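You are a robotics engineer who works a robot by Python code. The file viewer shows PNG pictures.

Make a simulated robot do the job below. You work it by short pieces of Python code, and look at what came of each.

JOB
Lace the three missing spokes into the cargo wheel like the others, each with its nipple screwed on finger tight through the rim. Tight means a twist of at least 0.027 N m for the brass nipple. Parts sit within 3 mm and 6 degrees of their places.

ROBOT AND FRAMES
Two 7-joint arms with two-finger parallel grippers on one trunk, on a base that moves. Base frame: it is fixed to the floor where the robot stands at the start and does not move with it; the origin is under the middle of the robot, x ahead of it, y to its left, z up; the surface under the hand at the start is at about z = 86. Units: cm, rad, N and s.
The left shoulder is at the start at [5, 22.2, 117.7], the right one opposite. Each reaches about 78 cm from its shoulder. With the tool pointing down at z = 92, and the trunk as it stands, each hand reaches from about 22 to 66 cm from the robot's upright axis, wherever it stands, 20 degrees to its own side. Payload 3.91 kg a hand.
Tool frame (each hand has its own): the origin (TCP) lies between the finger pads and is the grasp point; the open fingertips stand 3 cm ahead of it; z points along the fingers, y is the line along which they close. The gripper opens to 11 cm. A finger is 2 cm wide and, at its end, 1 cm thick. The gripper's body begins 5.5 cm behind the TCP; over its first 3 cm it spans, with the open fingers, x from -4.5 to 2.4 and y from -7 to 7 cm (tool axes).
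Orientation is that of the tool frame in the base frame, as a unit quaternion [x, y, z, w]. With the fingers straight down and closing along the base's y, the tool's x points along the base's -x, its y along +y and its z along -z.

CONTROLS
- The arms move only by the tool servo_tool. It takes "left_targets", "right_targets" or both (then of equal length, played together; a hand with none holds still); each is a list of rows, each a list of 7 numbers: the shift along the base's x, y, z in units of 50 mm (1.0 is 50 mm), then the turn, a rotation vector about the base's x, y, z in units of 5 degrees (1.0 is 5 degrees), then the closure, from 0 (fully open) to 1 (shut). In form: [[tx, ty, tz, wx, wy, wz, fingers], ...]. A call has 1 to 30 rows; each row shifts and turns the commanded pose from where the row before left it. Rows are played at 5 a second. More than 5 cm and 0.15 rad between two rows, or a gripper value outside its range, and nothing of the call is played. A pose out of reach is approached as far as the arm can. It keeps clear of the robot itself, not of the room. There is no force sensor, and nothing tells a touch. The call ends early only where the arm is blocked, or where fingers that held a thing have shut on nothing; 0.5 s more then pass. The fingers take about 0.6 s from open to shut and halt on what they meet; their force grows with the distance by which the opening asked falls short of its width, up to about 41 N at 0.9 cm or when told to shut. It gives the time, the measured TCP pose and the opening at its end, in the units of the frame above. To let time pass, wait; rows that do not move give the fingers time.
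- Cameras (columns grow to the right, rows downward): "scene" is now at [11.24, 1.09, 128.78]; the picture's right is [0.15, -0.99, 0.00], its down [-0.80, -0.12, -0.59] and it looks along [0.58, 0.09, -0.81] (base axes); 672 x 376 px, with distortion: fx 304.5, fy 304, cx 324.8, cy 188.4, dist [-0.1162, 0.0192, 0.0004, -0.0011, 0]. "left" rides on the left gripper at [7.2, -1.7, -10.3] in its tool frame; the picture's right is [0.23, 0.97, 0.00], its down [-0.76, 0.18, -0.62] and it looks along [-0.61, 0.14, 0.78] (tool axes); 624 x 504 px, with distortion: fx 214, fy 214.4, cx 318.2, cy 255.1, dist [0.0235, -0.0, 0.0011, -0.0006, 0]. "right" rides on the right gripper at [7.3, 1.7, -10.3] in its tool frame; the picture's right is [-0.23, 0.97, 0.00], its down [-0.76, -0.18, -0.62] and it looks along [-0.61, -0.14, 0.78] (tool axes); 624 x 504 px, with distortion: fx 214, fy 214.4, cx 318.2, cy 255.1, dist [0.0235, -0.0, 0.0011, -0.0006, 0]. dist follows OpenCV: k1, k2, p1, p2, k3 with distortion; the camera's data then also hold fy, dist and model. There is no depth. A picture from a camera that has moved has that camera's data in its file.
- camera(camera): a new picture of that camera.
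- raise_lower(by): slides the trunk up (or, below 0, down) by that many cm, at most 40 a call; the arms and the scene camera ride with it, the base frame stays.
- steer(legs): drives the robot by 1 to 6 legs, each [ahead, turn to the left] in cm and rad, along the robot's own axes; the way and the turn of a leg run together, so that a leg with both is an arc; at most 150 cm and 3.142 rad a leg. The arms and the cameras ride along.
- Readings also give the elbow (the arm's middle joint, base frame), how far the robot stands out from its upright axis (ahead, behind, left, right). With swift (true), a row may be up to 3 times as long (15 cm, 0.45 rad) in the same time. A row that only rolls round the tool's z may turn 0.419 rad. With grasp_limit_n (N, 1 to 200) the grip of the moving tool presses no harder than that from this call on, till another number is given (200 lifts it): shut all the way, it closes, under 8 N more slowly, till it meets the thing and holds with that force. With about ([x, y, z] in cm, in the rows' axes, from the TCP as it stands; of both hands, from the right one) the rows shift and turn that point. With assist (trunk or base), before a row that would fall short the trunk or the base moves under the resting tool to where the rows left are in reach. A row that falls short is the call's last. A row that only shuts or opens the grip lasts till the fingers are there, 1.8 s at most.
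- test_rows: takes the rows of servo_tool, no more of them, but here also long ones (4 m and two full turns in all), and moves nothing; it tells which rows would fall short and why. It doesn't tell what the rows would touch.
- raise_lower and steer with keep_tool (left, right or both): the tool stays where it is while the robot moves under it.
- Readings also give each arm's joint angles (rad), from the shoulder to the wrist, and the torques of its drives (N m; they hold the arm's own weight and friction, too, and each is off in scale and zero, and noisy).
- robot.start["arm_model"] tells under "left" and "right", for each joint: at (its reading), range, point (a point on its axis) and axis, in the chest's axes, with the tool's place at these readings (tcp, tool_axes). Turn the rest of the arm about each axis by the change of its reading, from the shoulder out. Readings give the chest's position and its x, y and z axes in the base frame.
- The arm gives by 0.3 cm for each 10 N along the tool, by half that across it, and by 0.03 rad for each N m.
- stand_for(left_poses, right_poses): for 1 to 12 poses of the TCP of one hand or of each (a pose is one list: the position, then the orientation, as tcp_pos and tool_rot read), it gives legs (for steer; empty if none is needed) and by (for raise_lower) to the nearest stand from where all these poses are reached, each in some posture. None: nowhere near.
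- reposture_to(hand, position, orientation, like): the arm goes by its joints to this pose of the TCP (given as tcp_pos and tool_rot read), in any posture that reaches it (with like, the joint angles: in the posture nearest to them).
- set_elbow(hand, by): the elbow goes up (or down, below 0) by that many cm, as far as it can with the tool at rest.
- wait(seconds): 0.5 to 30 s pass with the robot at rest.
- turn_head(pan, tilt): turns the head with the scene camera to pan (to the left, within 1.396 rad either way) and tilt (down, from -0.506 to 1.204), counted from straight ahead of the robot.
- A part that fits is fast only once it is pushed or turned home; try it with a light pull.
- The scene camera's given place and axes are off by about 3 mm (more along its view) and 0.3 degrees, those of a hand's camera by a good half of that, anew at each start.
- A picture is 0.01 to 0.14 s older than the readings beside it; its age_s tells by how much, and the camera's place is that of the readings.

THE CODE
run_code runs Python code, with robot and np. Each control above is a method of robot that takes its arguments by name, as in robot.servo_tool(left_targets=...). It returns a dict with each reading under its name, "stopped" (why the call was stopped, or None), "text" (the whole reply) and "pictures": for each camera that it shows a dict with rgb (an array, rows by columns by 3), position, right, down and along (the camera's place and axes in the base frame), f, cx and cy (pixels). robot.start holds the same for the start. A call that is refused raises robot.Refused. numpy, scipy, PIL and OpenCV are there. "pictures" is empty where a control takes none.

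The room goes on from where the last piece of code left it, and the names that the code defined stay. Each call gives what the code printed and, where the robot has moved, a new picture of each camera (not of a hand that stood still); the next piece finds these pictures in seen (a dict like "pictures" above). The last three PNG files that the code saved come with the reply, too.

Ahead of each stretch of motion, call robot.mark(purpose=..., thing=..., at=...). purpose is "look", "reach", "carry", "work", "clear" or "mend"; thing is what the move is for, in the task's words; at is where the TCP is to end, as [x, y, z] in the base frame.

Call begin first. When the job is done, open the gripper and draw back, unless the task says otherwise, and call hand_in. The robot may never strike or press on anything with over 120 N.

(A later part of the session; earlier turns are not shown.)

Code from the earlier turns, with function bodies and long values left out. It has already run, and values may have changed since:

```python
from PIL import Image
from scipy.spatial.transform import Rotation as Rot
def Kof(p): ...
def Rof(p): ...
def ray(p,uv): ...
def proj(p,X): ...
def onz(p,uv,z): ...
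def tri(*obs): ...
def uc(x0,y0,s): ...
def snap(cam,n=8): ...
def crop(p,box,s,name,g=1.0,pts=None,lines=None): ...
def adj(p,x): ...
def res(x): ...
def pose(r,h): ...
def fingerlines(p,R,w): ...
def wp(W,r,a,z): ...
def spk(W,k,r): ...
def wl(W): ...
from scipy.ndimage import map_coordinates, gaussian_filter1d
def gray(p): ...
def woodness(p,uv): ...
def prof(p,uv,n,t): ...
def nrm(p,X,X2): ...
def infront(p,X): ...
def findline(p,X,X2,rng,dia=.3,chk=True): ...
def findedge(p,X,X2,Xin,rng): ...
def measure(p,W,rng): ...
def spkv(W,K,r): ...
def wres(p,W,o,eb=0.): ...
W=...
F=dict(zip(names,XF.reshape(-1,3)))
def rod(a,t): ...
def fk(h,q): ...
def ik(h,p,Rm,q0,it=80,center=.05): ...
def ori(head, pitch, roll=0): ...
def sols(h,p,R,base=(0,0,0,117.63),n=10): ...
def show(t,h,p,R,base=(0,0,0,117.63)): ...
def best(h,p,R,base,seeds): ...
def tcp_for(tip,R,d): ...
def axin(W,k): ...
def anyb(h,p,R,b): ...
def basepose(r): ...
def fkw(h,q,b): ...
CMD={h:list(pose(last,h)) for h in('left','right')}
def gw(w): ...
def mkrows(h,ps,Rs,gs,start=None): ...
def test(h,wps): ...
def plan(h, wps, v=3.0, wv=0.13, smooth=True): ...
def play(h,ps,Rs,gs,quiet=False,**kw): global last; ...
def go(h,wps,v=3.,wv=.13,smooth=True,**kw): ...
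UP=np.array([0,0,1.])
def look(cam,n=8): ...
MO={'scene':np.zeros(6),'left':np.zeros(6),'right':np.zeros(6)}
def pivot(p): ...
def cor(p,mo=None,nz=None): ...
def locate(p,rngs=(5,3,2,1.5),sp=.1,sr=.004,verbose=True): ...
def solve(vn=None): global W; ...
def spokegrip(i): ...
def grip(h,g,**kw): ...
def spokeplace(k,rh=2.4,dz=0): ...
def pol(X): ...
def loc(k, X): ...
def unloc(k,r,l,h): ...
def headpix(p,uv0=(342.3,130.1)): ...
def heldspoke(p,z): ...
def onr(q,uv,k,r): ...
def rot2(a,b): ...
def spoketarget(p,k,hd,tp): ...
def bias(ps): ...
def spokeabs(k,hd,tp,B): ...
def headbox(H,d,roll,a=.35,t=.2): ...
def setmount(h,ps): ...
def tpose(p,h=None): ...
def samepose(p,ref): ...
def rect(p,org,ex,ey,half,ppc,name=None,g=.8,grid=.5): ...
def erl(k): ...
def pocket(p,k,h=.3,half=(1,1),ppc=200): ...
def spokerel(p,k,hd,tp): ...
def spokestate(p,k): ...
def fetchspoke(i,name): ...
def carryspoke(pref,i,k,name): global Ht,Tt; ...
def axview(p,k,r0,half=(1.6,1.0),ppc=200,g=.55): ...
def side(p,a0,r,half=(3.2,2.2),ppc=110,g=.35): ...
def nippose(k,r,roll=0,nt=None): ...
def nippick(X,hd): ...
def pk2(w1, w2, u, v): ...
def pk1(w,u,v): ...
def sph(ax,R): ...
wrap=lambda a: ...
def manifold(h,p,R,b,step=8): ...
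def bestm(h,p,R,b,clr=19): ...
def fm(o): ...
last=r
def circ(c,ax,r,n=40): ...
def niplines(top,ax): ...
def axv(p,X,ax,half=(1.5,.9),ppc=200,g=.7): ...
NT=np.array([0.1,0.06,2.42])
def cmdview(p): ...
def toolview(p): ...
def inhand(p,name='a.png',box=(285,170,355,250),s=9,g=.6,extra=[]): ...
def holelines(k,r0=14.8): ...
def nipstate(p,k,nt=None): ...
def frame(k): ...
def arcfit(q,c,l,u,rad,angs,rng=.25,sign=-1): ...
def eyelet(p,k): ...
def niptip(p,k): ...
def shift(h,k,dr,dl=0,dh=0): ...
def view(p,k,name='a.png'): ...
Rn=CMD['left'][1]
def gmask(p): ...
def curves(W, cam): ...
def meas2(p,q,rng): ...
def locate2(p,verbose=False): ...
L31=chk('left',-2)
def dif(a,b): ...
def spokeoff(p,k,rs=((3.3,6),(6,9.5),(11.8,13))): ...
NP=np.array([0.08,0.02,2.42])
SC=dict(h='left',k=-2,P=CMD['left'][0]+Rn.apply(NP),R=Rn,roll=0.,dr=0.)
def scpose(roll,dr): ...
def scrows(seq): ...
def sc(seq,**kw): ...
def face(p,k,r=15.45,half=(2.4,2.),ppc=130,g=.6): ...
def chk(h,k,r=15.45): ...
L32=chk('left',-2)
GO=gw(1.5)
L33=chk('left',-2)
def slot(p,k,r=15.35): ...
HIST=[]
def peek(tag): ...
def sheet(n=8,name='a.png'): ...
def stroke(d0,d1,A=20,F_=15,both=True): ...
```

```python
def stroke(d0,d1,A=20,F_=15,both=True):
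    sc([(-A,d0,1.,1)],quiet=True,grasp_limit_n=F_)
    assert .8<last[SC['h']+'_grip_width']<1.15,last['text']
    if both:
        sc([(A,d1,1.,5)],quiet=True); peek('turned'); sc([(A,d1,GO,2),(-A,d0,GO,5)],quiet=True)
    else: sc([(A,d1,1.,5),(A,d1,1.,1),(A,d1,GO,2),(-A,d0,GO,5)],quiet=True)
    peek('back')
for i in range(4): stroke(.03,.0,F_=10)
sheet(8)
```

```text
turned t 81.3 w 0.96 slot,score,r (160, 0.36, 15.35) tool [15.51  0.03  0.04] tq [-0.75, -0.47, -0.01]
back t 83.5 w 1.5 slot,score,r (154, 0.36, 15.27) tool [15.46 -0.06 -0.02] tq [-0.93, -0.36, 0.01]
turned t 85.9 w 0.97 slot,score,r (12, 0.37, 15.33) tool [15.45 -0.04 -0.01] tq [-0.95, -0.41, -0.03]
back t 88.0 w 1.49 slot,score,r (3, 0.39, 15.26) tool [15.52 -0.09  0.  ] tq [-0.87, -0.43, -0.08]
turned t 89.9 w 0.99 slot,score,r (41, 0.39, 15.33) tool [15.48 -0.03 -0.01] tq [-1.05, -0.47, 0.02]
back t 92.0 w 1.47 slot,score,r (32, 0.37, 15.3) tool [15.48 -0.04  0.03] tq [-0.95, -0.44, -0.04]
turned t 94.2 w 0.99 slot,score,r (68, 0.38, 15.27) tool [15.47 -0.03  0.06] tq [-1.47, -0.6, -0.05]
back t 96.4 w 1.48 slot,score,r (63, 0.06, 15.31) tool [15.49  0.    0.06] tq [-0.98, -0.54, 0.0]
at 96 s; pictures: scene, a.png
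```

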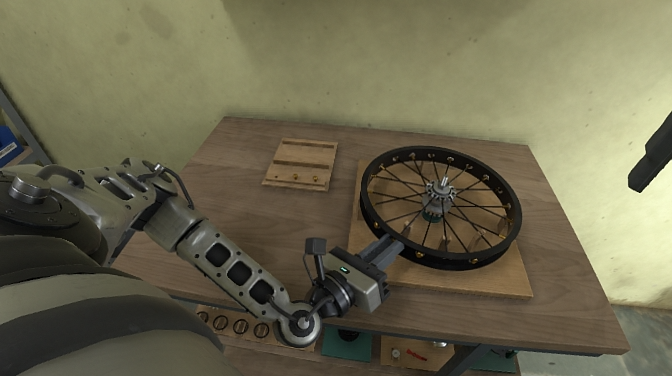

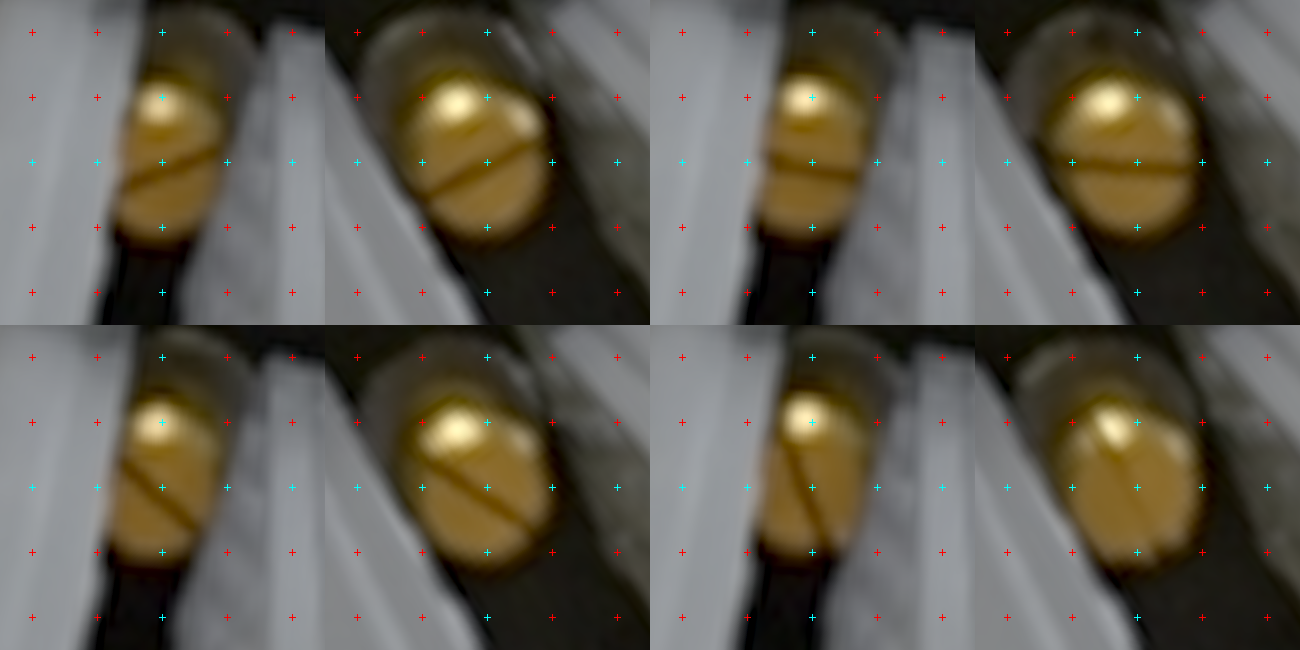

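```python
def run(n,d0,d1,F_=10,A=20,both=False):
    for i in range(n):
        a0=HIST[-1][2]; stroke(d0,d1,A=A,F_=F_,both=both); a1=HIST[-1][2]; g=(a1[0]-a0[0]+60)%180-60
        if g<18 and min(a0[1],a1[1])>.1: print('gain',g); break
run(6,.03,0.); sheet(6)
```

```text
back t 100.6 w 1.46 slot,score,r (95, 0.3, 15.29) tool [15.45 -0.02  0.06] tq [-0.91, -0.47, 0.05]
back t 104.3 w 1.51 slot,score,r (123, 0.39, 15.28) tool [15.57 -0.06  0.05] tq [-0.91, -0.48, -0.02]
back t 108.5 w 1.48 slot,score,r (151, 0.35, 15.38) tool [15.55  0.    0.04] tq [-0.91, -0.33, 0.05]
back t 112.4 w 1.49 slot,score,r (3, 0.4, 15.33) tool [15.52 -0.08  0.05] tq [-0.81, -0.38, -0.02]
back t 116.4 w 1.52 slot,score,r (40, 0.33, 15.3) tool [15.46 -0.06  0.04] tq [-0.81, -0.37, -0.05]
back t 120.5 w 1.51 slot,score,r (72, 0.13, 15.33) tool [15.59 -0.06  0.05] tq [-0.88, -0.49, -0.03]
at 120 s; pictures: scene, a.png
```

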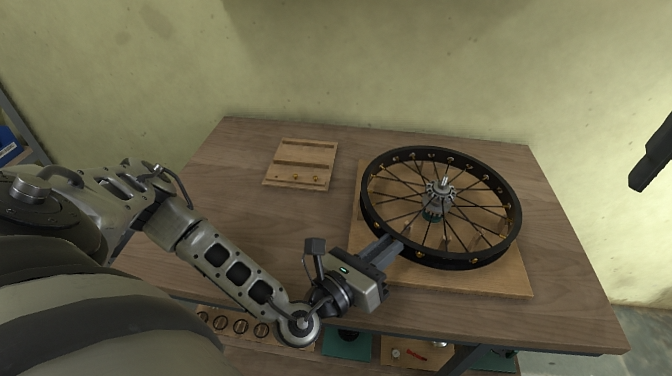

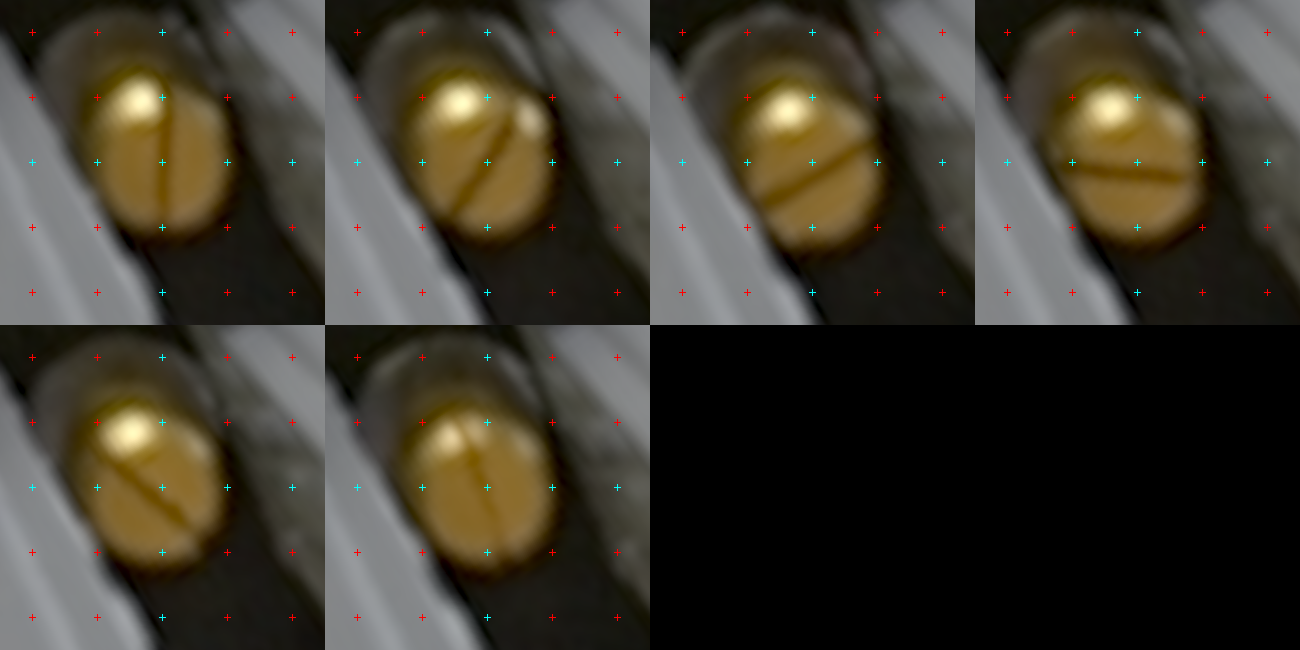

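```python
sc([(-20,.03,1.,1)],quiet=True,grasp_limit_n=10)
sc([(20,0,1.,5)],quiet=True); peek('turned')
sc([(20,.35,1.,3)]); peek('pulled'); sheet(2)
```

```text
turned t 122.4 w 1.01 slot,score,r (113, 0.21, 15.3) tool [15.48 -0.03  0.03] tq [-0.91, -0.44, -0.05]
left t 123.1 pos [43.33  1.41 93.12] err [0.118 0.079 0.142] [ 0.13  0.05 -0.12] w 1.01 q [0.693, 0.813, -1.805, 2.002, -1.063, -1.452, -1.494] tq [4.35, 3.14, 2.45, 3.35, -0.76, -0.62, -0.07] chest [0.06, -0.11, 123.31]
pulled t 123.1 w 1.01 slot,score,r (114, 0.18, 15.42) tool [15.57 -0.05  0.01] tq [-0.76, -0.62, -0.07]
at 123 s; pictures: scene, left, a.png
```

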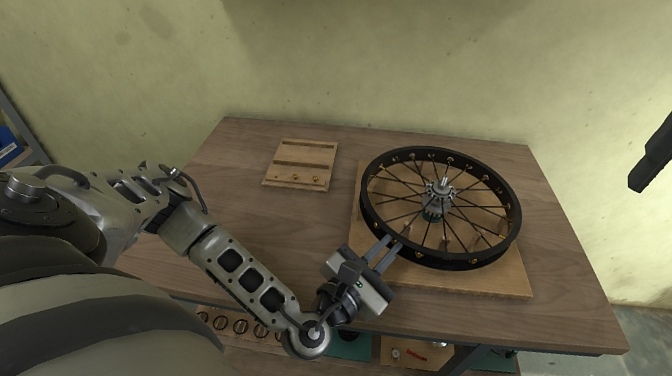

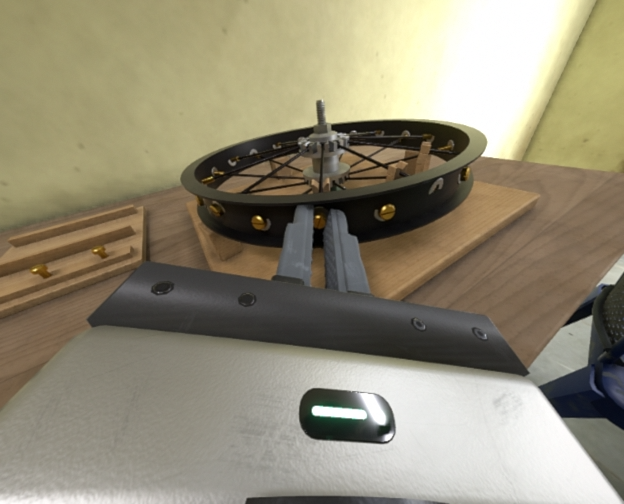

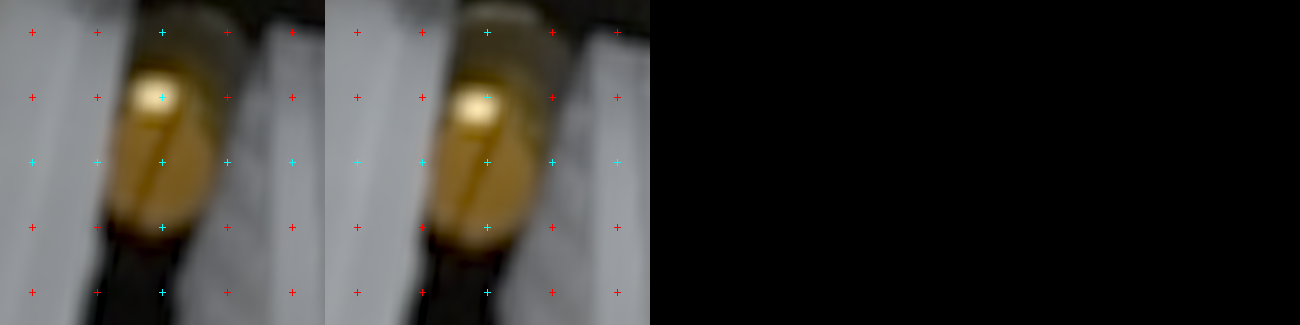

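```python
sc([(20,0,1.,2),(20,0,GO,2),(-20,.03,GO,5)],quiet=True); peek('back')
run(11,.03,0.); sheet(12)
```

```text
back t 125.3 w 1.51 slot,score,r (104, 0.4, 15.32) tool [15.47 -0.07  0.05] tq [-0.77, -0.37, -0.03]
back t 129.1 w 1.53 slot,score,r (138, 0.34, 15.37) tool [15.48 -0.07  0.03] tq [-0.83, -0.38, 0.03]
back t 132.8 w 1.51 slot,score,r (168, 0.39, 15.33) tool [15.44  0.03 -0.04] tq [-0.92, -0.44, 0.05]
back t 136.5 w 1.48 slot,score,r (25, 0.4, 15.37) tool [15.47 -0.03  0.  ] tq [-1.04, -0.34, -0.03]
back t 140.0 w 1.52 slot,score,r (152, -0.01, 15.3) tool [15.47 -0.1   0.01] tq [-0.8, -0.36, -0.02]
back t 143.8 w 1.46 slot,score,r (90, 0.34, 15.31) tool [15.53 -0.03  0.06] tq [-1.0, -0.38, -0.03]
back t 147.3 w 1.47 slot,score,r (124, 0.38, 15.28) tool [15.5  -0.08  0.04] tq [-0.85, -0.34, -0.08]
back t 151.1 w 1.52 slot,score,r (160, 0.38, 15.28) tool [15.52 -0.05 -0.01] tq [-0.86, -0.37, -0.01]
back t 155.0 w 1.48 slot,score,r (179, 0.38, 15.23) tool [15.46 -0.02  0.03] tq [-0.92, -0.52, -0.08]
back t 158.7 w 1.52 slot,score,r (27, 0.4, 15.27) tool [15.54 -0.04  0.04] tq [-0.8, -0.34, 0.04]
back t 162.3 w 1.51 slot,score,r (58, 0.09, 15.24) tool [15.5   0.01  0.  ] tq [-0.98, -0.33, -0.02]
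back t 166.1 w 1.52 slot,score,r (95, 0.33, 15.24) tool [15.54 -0.01  0.02] tq [-0.94, -0.36, 0.0]
at 166 s; pictures: scene, left, a.png
```

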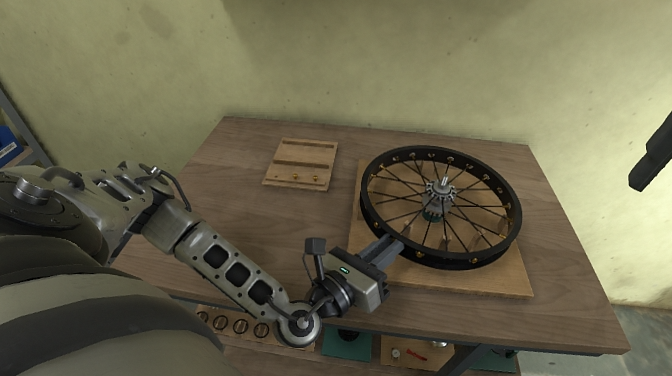

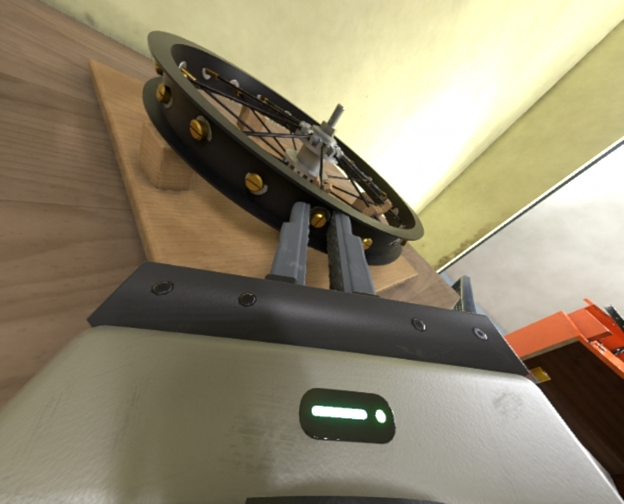

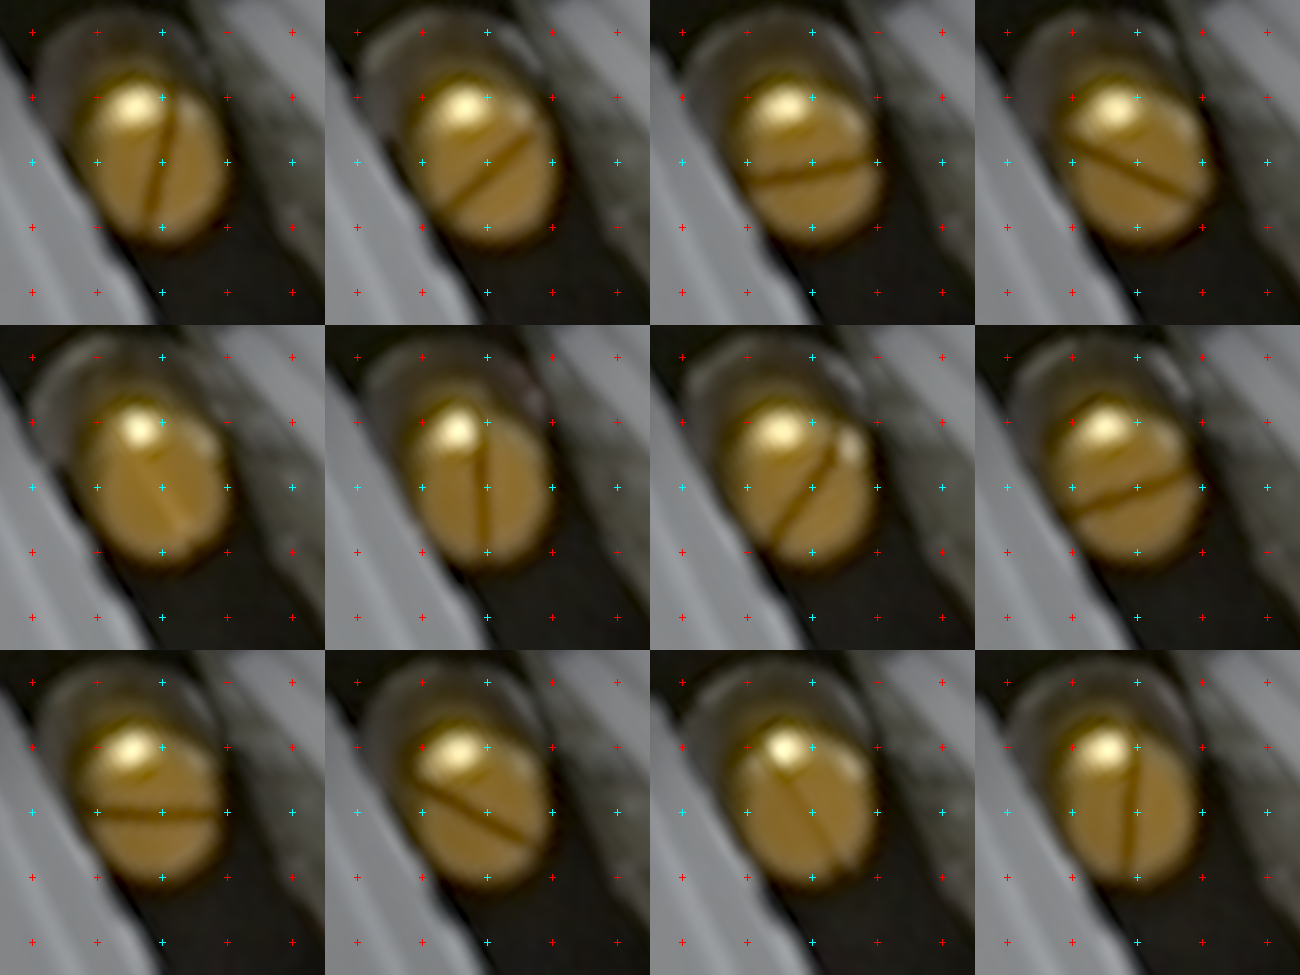

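```python
run(6,-.02,-.03,both=True); sheet(12)
```

```text
turned t 168.0 w 1.0 slot,score,r (133, 0.39, 15.19) tool [15.46  0.03  0.03] tq [-0.88, -0.53, -0.03]
back t 170.1 w 1.49 slot,score,r (125, 0.39, 15.2) tool [15.45 -0.08  0.01] tq [-1.04, -0.36, 0.0]
turned t 172.0 w 0.99 slot,score,r (161, 0.38, 15.17) tool [15.46 -0.04  0.03] tq [-0.97, -0.7, 0.04]
back t 174.1 w 1.48 slot,score,r (159, 0.34, 15.14) tool [15.41 -0.05  0.09] tq [-0.8, -0.55, -0.09]
turned t 176.0 w 0.98 slot,score,r (12, 0.31, 15.21) tool [15.47 -0.01  0.11] tq [-1.04, -0.48, 0.02]
back t 177.8 w 1.51 slot,score,r (2, 0.4, 15.21) tool [15.42 -0.04  0.03] tq [-0.83, -0.32, -0.1]
turned t 180.1 w 0.97 slot,score,r (41, 0.39, 15.32) tool [15.46 -0.01 -0.02] tq [-0.9, -0.25, -0.06]
back t 182.0 w 1.5 slot,score,r (36, 0.32, 15.24) tool [15.47 -0.03 -0.02] tq [-0.86, -0.53, -0.02]
turned t 184.0 w 1.02 slot,score,r (73, 0.39, 15.24) tool [15.46 -0.04  0.01] tq [-1.23, -0.39, 0.04]
back t 186.0 w 1.52 slot,score,r (69, 0.1, 15.24) tool [15.44 -0.07  0.04] tq [-0.85, -0.35, -0.03]
turned t 188.2 w 1.03 slot,score,r (110, 0.16, 15.33) tool [15.45  0.02 -0.01] tq [-1.02, -0.24, 0.06]
back t 190.3 w 1.54 slot,score,r (100, 0.37, 15.24) tool [15.46 -0.05 -0.06] tq [-0.85, -0.54, 0.05]
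at 190 s; pictures: scene, a.png
```

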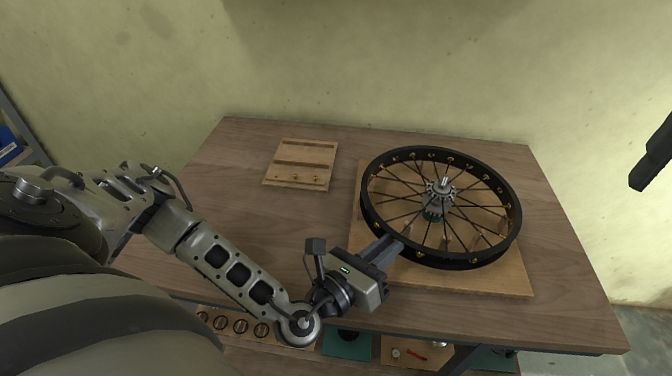

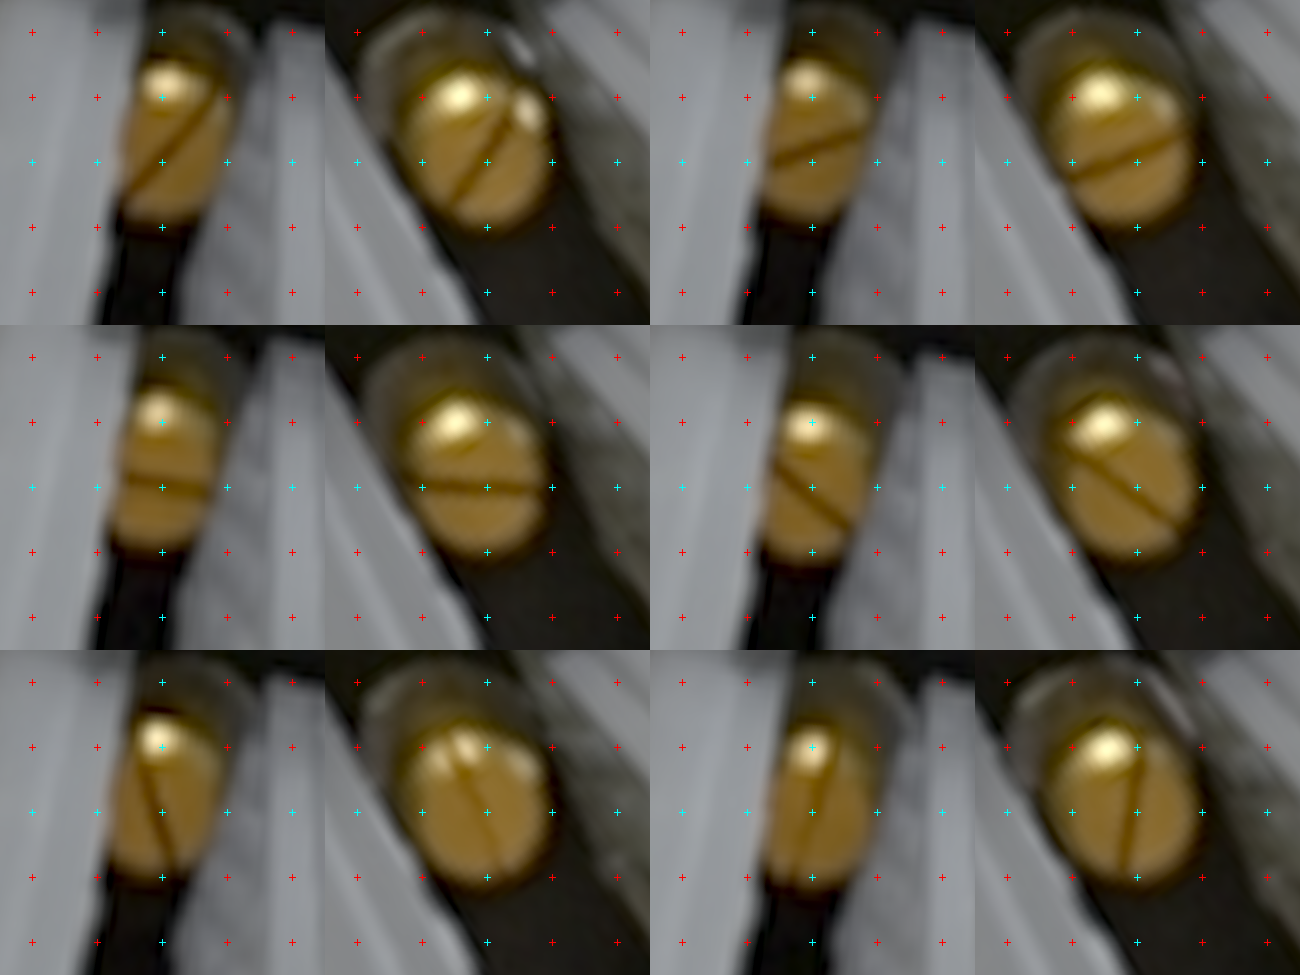

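```python
run(6,-.03,.03,F_=4,both=True); sheet(12)
```

```text
turned t 193.3 w 1.01 slot,score,r (141, 0.37, 15.21) tool [15.45  0.05  0.02] tq [-0.88, -0.47, -0.04]
back t 195.3 w 1.54 slot,score,r (132, 0.38, 15.26) tool [15.44 -0.02  0.08] tq [-1.03, -0.37, -0.06]
turned t 197.6 w 1.03 slot,score,r (173, 0.33, 15.28) tool [15.44  0.07  0.04] tq [-0.89, -0.33, 0.05]
back t 200.2 w 1.46 slot,score,r (161, 0.36, 15.22) tool [15.42 -0.03  0.05] tq [-0.83, -0.47, -0.06]
turned t 202.4 w 0.99 slot,score,r (22, 0.33, 15.25) tool [15.45  0.08  0.04] tq [-0.92, -0.36, 0.04]
back t 204.4 w 1.49 slot,score,r (12, 0.4, 15.26) tool [15.44  0.01  0.  ] tq [-0.83, -0.34, 0.03]
turned t 206.6 w 1.04 slot,score,r (50, 0.4, 15.19) tool [15.45  0.    0.02] tq [-1.01, -0.52, 0.0]
back t 208.6 w 1.48 slot,score,r (44, 0.33, 15.23) tool [15.45  0.01  0.05] tq [-0.82, -0.37, -0.1]
turned t 211.2 w 1.01 slot,score,r (88, 0.17, 15.31) tool [15.45  0.02  0.  ] tq [-0.7, -0.3, 0.02]
back t 213.2 w 1.49 slot,score,r (79, 0.22, 15.22) tool [15.45  0.03  0.02] tq [-0.82, -0.35, 0.03]
turned t 215.4 w 0.97 slot,score,r (120, 0.27, 15.19) tool [15.46 -0.01  0.04] tq [-0.99, -0.36, 0.05]
back t 217.5 w 1.49 slot,score,r (115, 0.4, 15.2) tool [15.43 -0.02  0.08] tq [-0.88, -0.49, -0.04]
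at 218 s; pictures: scene, a.png
```

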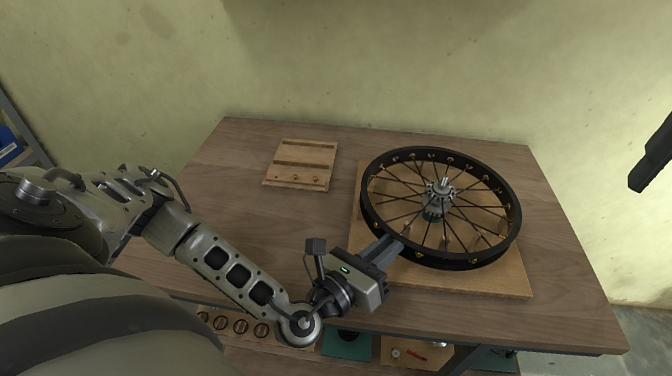

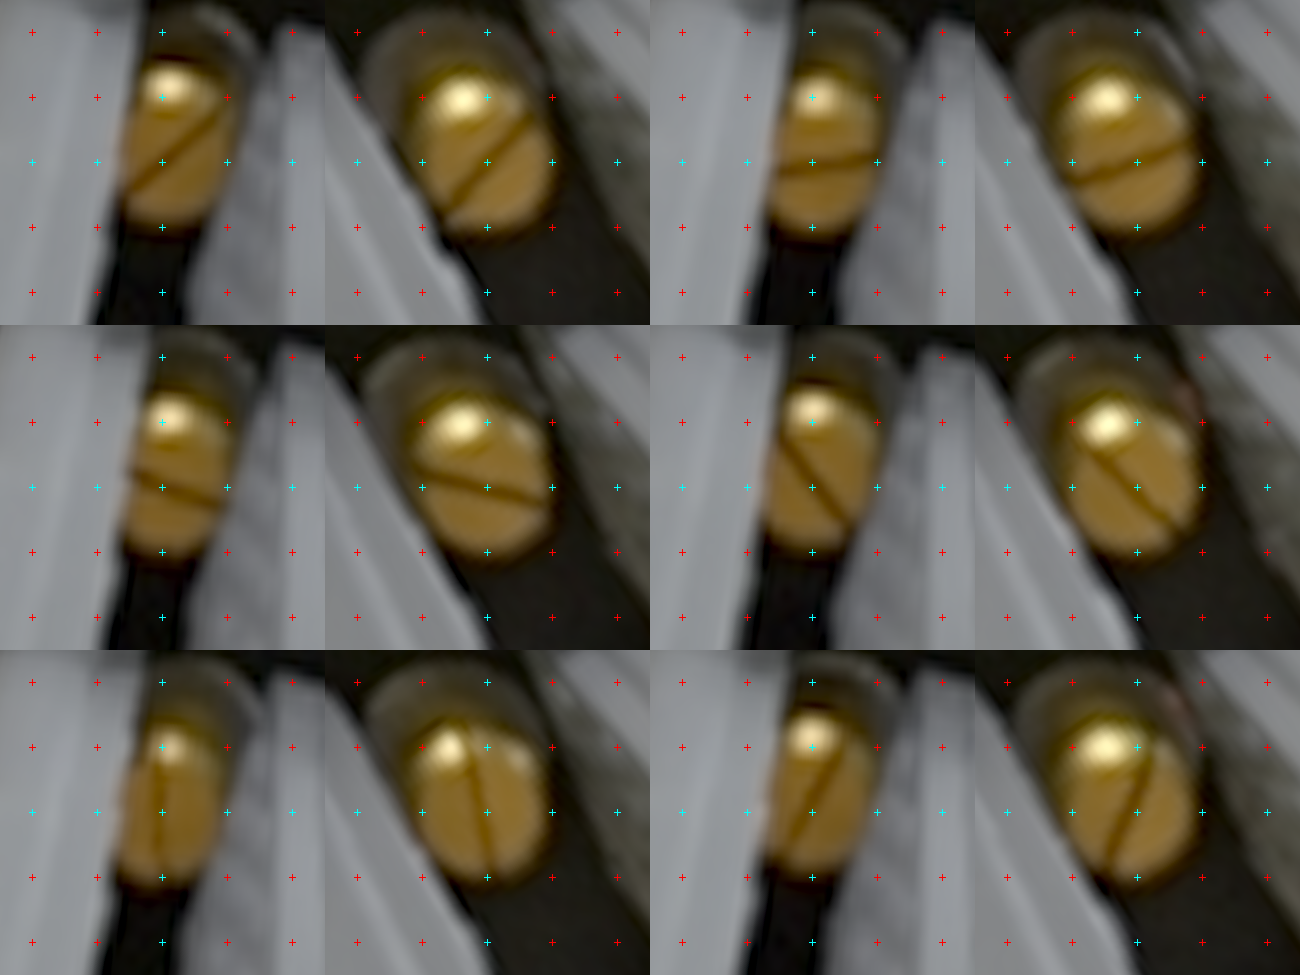

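```python
run(11,-.03,-.01,F_=4); sheet(12)
```

```text
back t 221.4 w 1.47 slot,score,r (147, 0.4, 15.21) tool [15.46  0.04 -0.01] tq [-0.82, -0.39, -0.02]
back t 225.3 w 1.48 slot,score,r (1, 0.38, 15.22) tool [15.48  0.04 -0.01] tq [-0.85, -0.38, -0.08]
back t 229.1 w 1.47 slot,score,r (29, 0.36, 15.18) tool [15.47 -0.04  0.04] tq [-0.96, -0.39, -0.01]
back t 232.8 w 1.55 slot,score,r (64, 0.04, 15.17) tool [15.43 -0.01  0.04] tq [-0.85, -0.42, -0.08]
back t 236.8 w 1.48 slot,score,r (94, 0.29, 15.17) tool [15.44 -0.11  0.07] tq [-0.82, -0.49, -0.07]
back t 241.3 w 1.54 slot,score,r (127, 0.39, 15.2) tool [15.49  0.03  0.07] tq [-1.01, -0.51, 0.02]
back t 245.0 w 1.49 slot,score,r (157, 0.32, 15.19) tool [15.43 -0.02  0.1 ] tq [-0.87, -0.47, -0.06]
back t 248.8 w 1.49 slot,score,r (178, 0.39, 15.18) tool [15.52  0.03  0.05] tq [-0.82, -0.39, -0.08]
back t 252.8 w 1.48 slot,score,r (8, 0.38, 15.1) tool [15.46 -0.04 -0.04] tq [-0.98, -0.34, -0.01]
gain 10
at 253 s; pictures: scene, a.png
```

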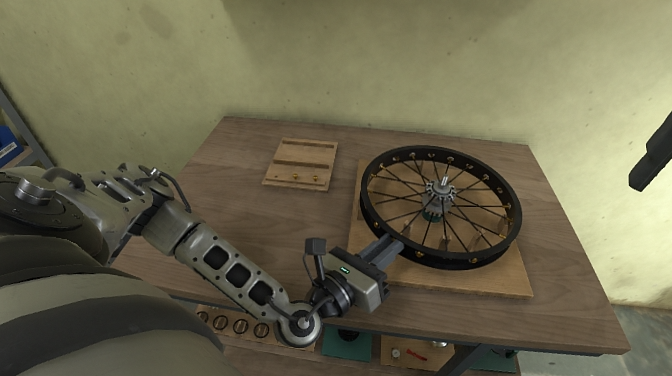

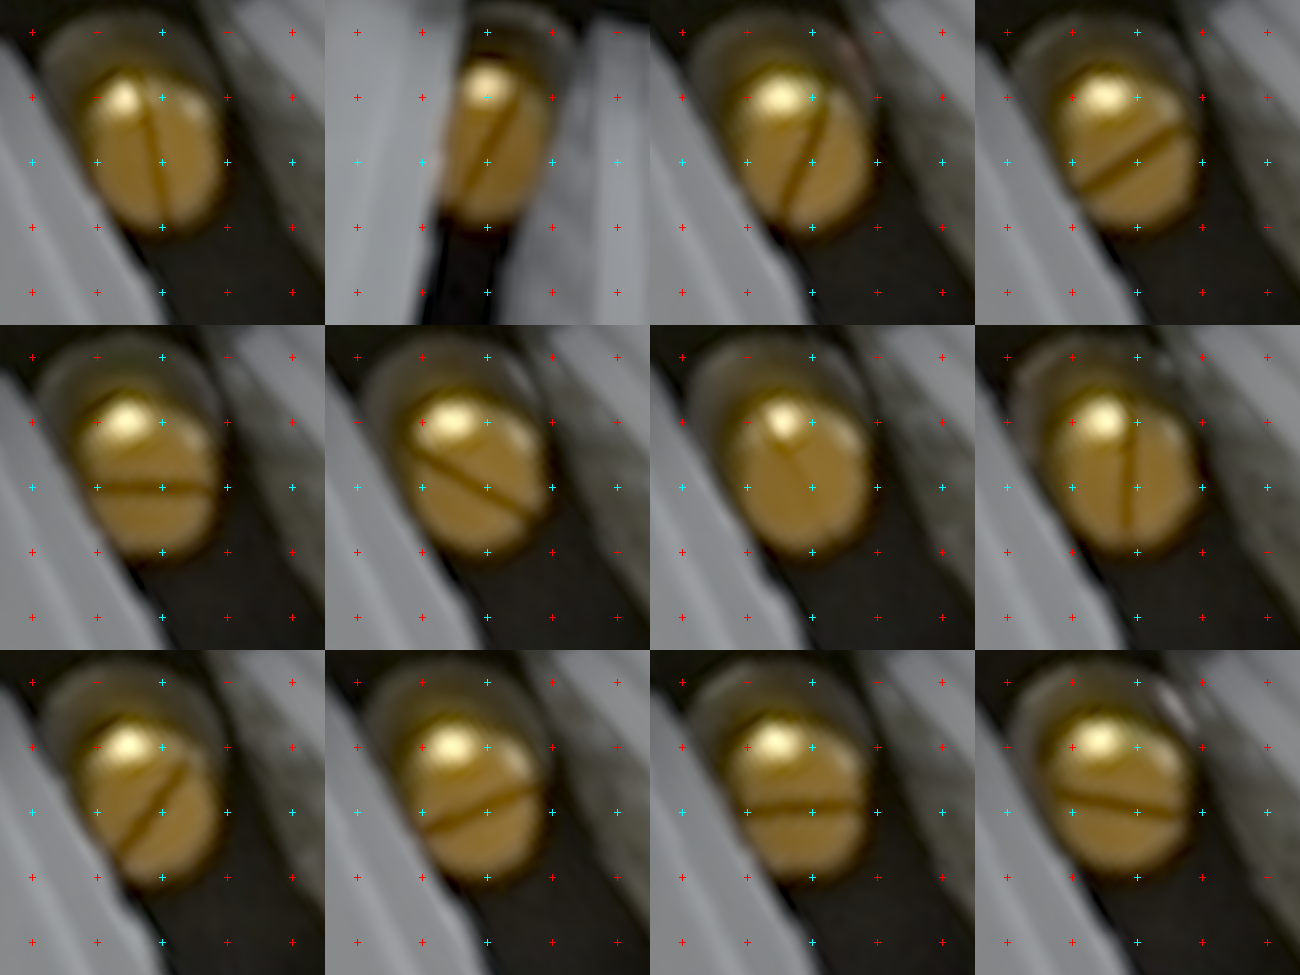

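```python
stroke(-.05,-.05,F_=8,both=True); sheet(4)
Image.fromarray(np.hstack([crop(x[1],(295,125,355,200),8,None,.7) for x in HIST[-2:]])).save('b.png')
```

```text
turned t 254.8 w 0.99 slot,score,r (29, 0.38, 15.19) tool [15.47  0.02 -0.04] tq [-0.92, -0.43, 0.02]
back t 256.8 w 1.47 slot,score,r (10, 0.4, 15.16) tool [15.41 -0.03  0.02] tq [-1.0, -0.41, 0.0]
at 257 s; pictures: scene, a.png, b.png
```

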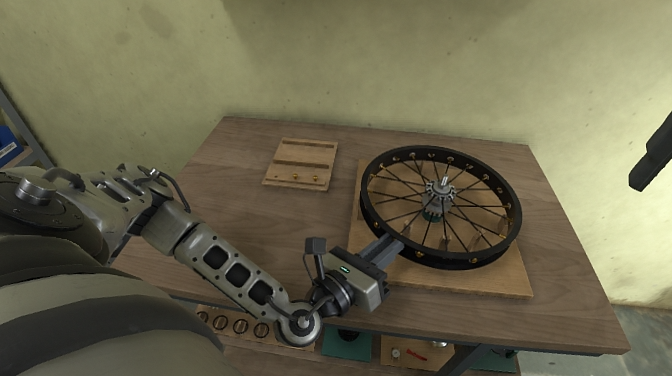

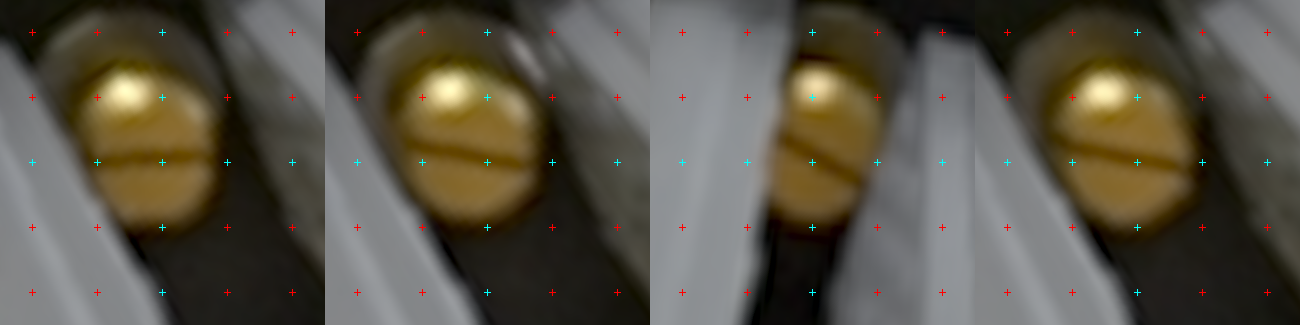

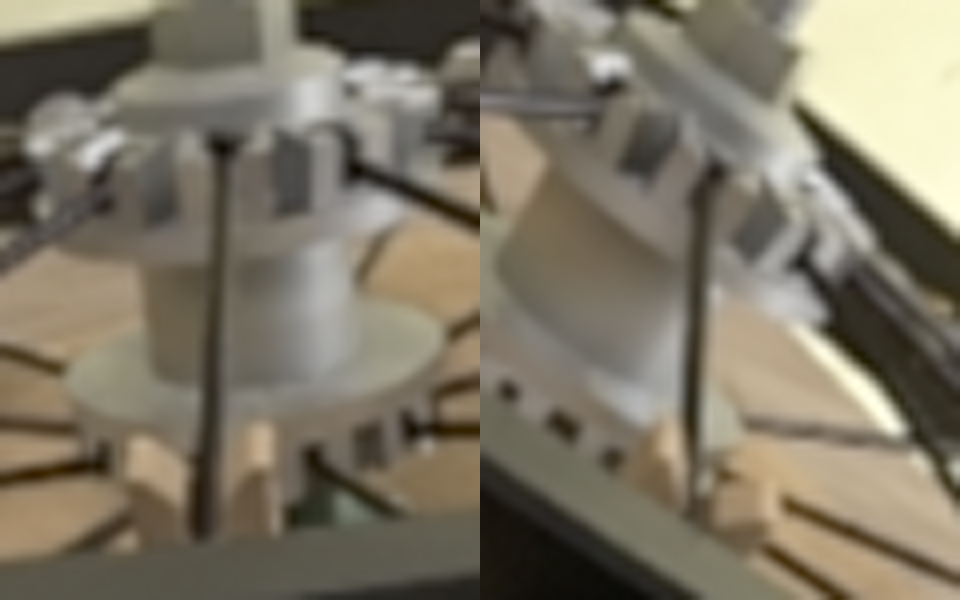

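```python
def axforce(h,k,rd,rd0):
    b=basepose(rd); B=Rot.from_rotvec([0,0,b[2]]); t,R,pts,axs=fk(h,rd[h+'_joint angles']); tip=t+R@[0,0,2.7]
    J=np.cross(axs,tip-pts)/100; sg=np.array([.4,.5,.3,.3,.08,.08,.05]); d=np.array(rd[h+'_joint torques'])-rd0
    f=B.apply(np.linalg.lstsq(J/sg[:,None],d/sg,rcond=None)[0]); return np.array(frame(k))@f
base_b=np.mean([x[1]['rd']['left_joint torques'] for x in HIST if x[0]=='back'],0); base_t=np.mean([x[1]['rd']['left_joint torques'] for x in HIST if x[0]=='turned'],0)
print('earlier pull',axforce('left',-2,[x for x in HIST if x[0]=='pulled'][0][1]['rd'],base_t))
sc([(-20,-.05,1.,1)],quiet=True,grasp_limit_n=8); peek('gripped')
sc([(-20,.4,1.,4)]); peek('pulled'); print(axforce('left',-2,last,base_b)); sheet(4)
```

```text
earlier pull [-6.416 -0.906  0.3  ]
gripped t 257.3 w 1.0 slot,score,r (11, 0.4, 15.2) tool [15.46 -0.03  0.04] tq [-0.84, -0.22, -0.09]
left t 258.4 pos [43.65  1.45 93.17] err [ 0.399 -0.07   0.213] [ 0.06 -0.01 -0.13] w 0.99 q [0.606, 0.888, -1.691, 2.014, -1.155, -1.272, -0.777] tq [3.69, 3.33, 2.0, 3.7, -0.91, -0.38, -0.05] chest [0.12, -0.05, 123.15]
pulled t 258.4 w 0.99 slot,score,r (12, 0.4, 15.17) tool [15.59 -0.02  0.09] tq [-0.91, -0.38, -0.05]
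[-7.717 -0.231  0.86 ]
at 258 s; pictures: scene, left, a.png
```

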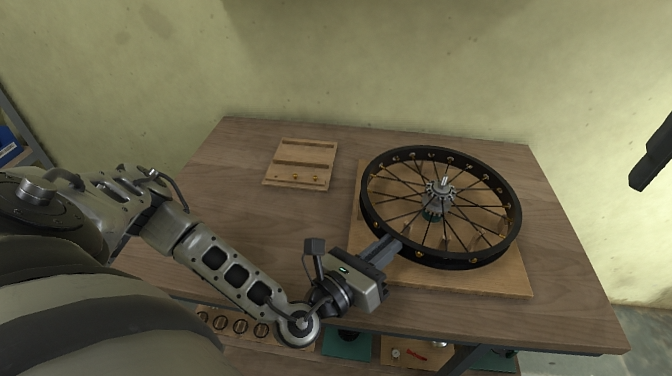

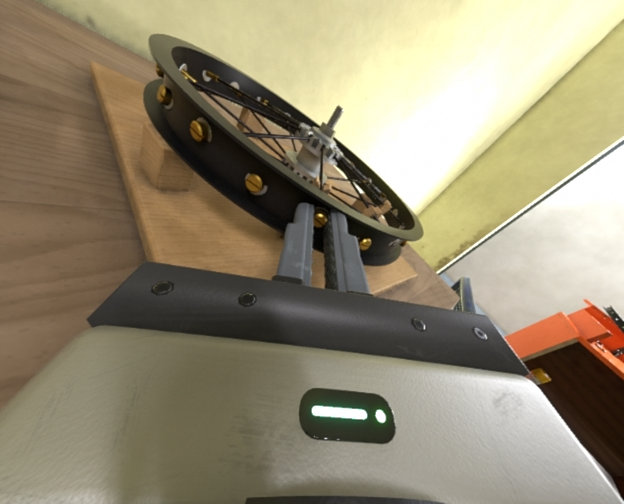

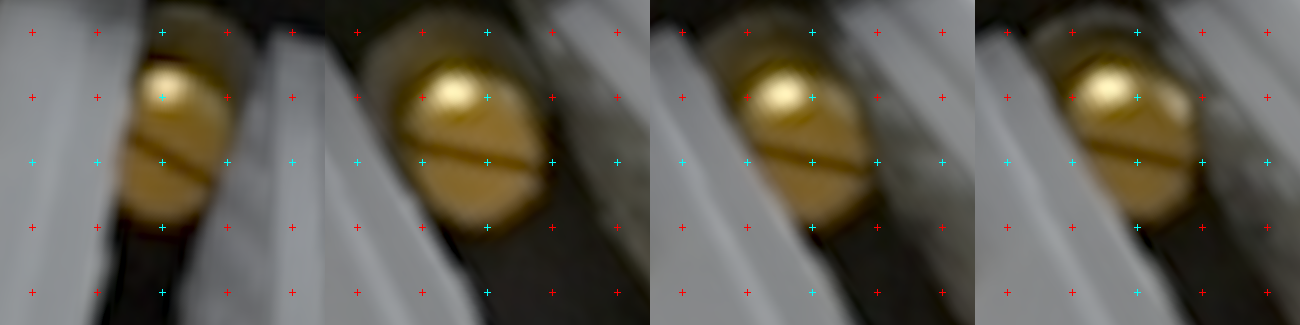

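```python
sc([(-20,.08,1.,1),(-20,.08,GO,2),(-20,-.05,GO,1)],quiet=True)
sc([(-20,-.05,1.,1)],quiet=True,grasp_limit_n=13)
sc([(20,-.05,1.,7)],quiet=True); peek('turned')
sc([(20,-.05,GO,1)],quiet=True); peek('open'); sheet(4)
Image.fromarray(np.hstack([crop(x[1],(295,125,355,200),8,None,.7) for x in HIST[-2:]])).save('b.png')
```

```text
turned t 262.4 w 0.97 slot,score,r (32, 0.38, 15.17) tool [15.46 -0.04  0.04] tq [-1.04, -0.48, -0.03]
open t 262.7 w 1.44 slot,score,r (12, 0.38, 15.23) tool [15.46 -0.02  0.07] tq [-0.97, -0.29, -0.03]
at 263 s; pictures: scene, left, a.png, b.png
```

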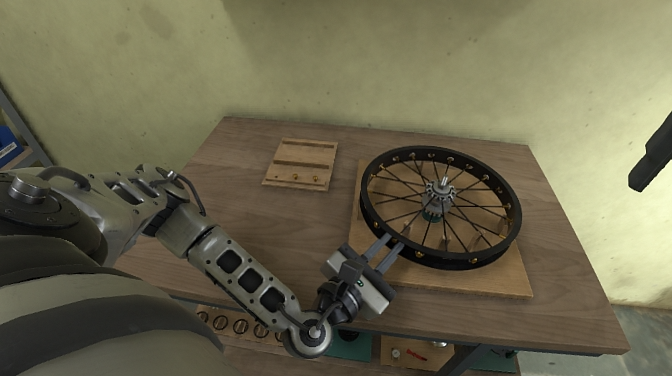

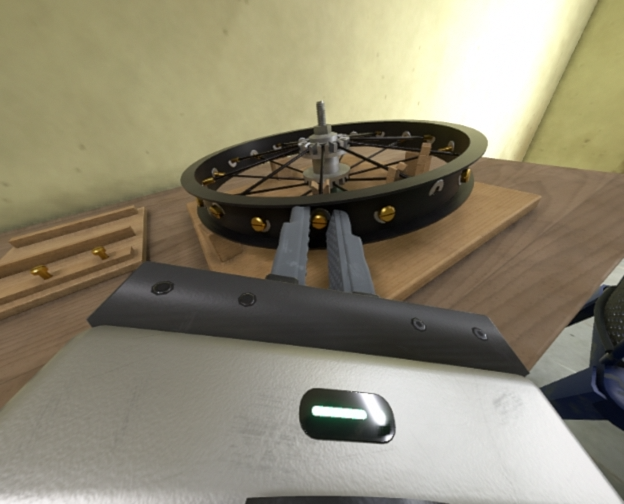

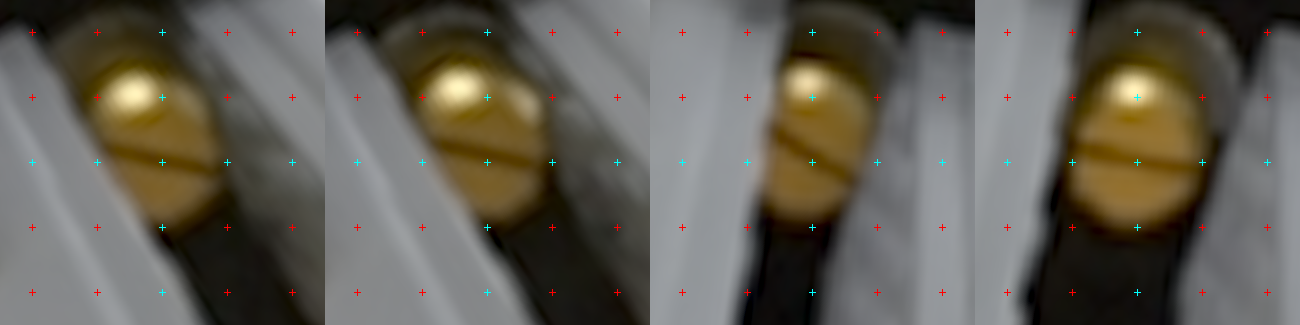

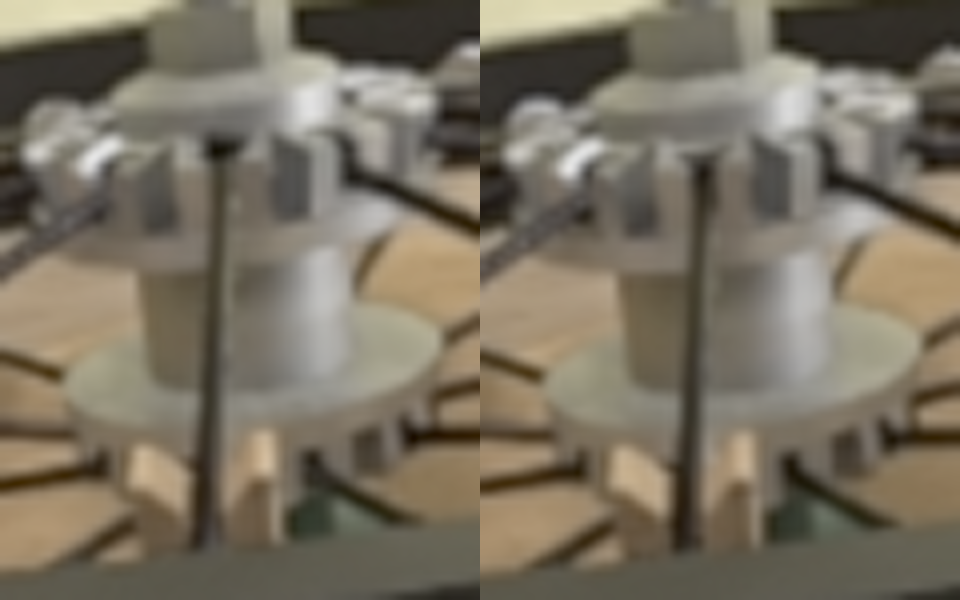

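```python
NT=np.array([0.1,0.06,2.50])
e,Re=nippose(-2,19.5); a,Ra=nippick(F['s2'],20)
p1=scpose(20,1.3)
w1=[(p1[0],p1[1],None,.7),(e+1.0*UP,Re,gw(2.2),1.5),((a+e)/2+[-2,2,7],Rot.concatenate([Ra,Re]).mean()),(a+[-1,0,5],Ra),(a+1.5*UP,Ra,None,1.3)]
e0,Re0=nippose(0,20); e2,_=nippose(0,17.1)
def carryw(a,Ra,e0,Re0,e2,mid): return [(a+1.5*UP,Ra,None,.75),(a+[-1,0,5],Ra,None,2),((a+e0)/2+mid,Rot.concatenate([Ra,Re0]).mean()),(e0+[-.5,1,2.5],Re0),(e0,Re0,None,1.5),(e2,Re0,None,.9)]
for mid in([-4,0,9],[-7,2,7],[0,0,10]):
    print(mid,test('left',w1+[(a,Ra)]+carryw(a,Ra,e0,Re0,e2,mid)+[nippose(0,15.4,-24),nippose(0,15.4,27),nippose(0,15.4,-24),nippose(0,19,0)]))
robot.mark(purpose='reach',thing='second nipple on the tray',at=a.tolist())
go('left',w1)
L40=look('left')
def traynip(p,n):
    q=cmdview(p); X=F[n]; a=rect({**q,'nz':np.zeros(6),'M0':Rof(q),'cam':'none'},X,erl(0)[1],erl(0)[0],(1,1),250,g=.7) 
    return a
MO['none']=np.zeros(6)
_piv=pivot
def pivot(p): return np.array(p['position'],float) if p['cam'] in('scene','none') else np.array(p['rd'][p['cam']+'_tcp_pos'],float)
Image.fromarray(np.hstack([traynip(L40,'s2'),traynip(L40,'s3')])).save('a.png')
```

```text
[-4, 0, 9] left hand would fall short: row 10, 11, 12, 13, 14, 15, 16 (row 10: joint 2, 3, 6 at its end (1 is at the shoulder); short by 2.9 cm and 0.14 rad; another posture of the arm reaches the last pose; with assist the robot looks for a place from which the rows are in reach)
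[-7, 2, 7] left hand would fall short: row 10, 11, 12, 13, 14, 15, 16 (row 10: joint 2, 3, 6 at its end (1 is at the shoulder); short by 3.3 cm and 0.157 rad; another posture of the arm reaches the last pose; with assist the robot looks for a place from which the rows are in reach)
[0, 0, 10] every row is in reach
left t 268.2 pos [61.29 25.76 92.83] err [-0.128  0.155  0.013] [ 0.07  0.02 -0.02] w 2.16 q [1.22, 0.944, -1.365, 0.976, 1.541, -1.503, -2.44] tq [11.69, 3.32, 5.17, 0.29, -0.08, -0.04, -0.01] chest [0.04, -0.08, 123.24]
at 268 s; pictures: scene, left, a.png
```

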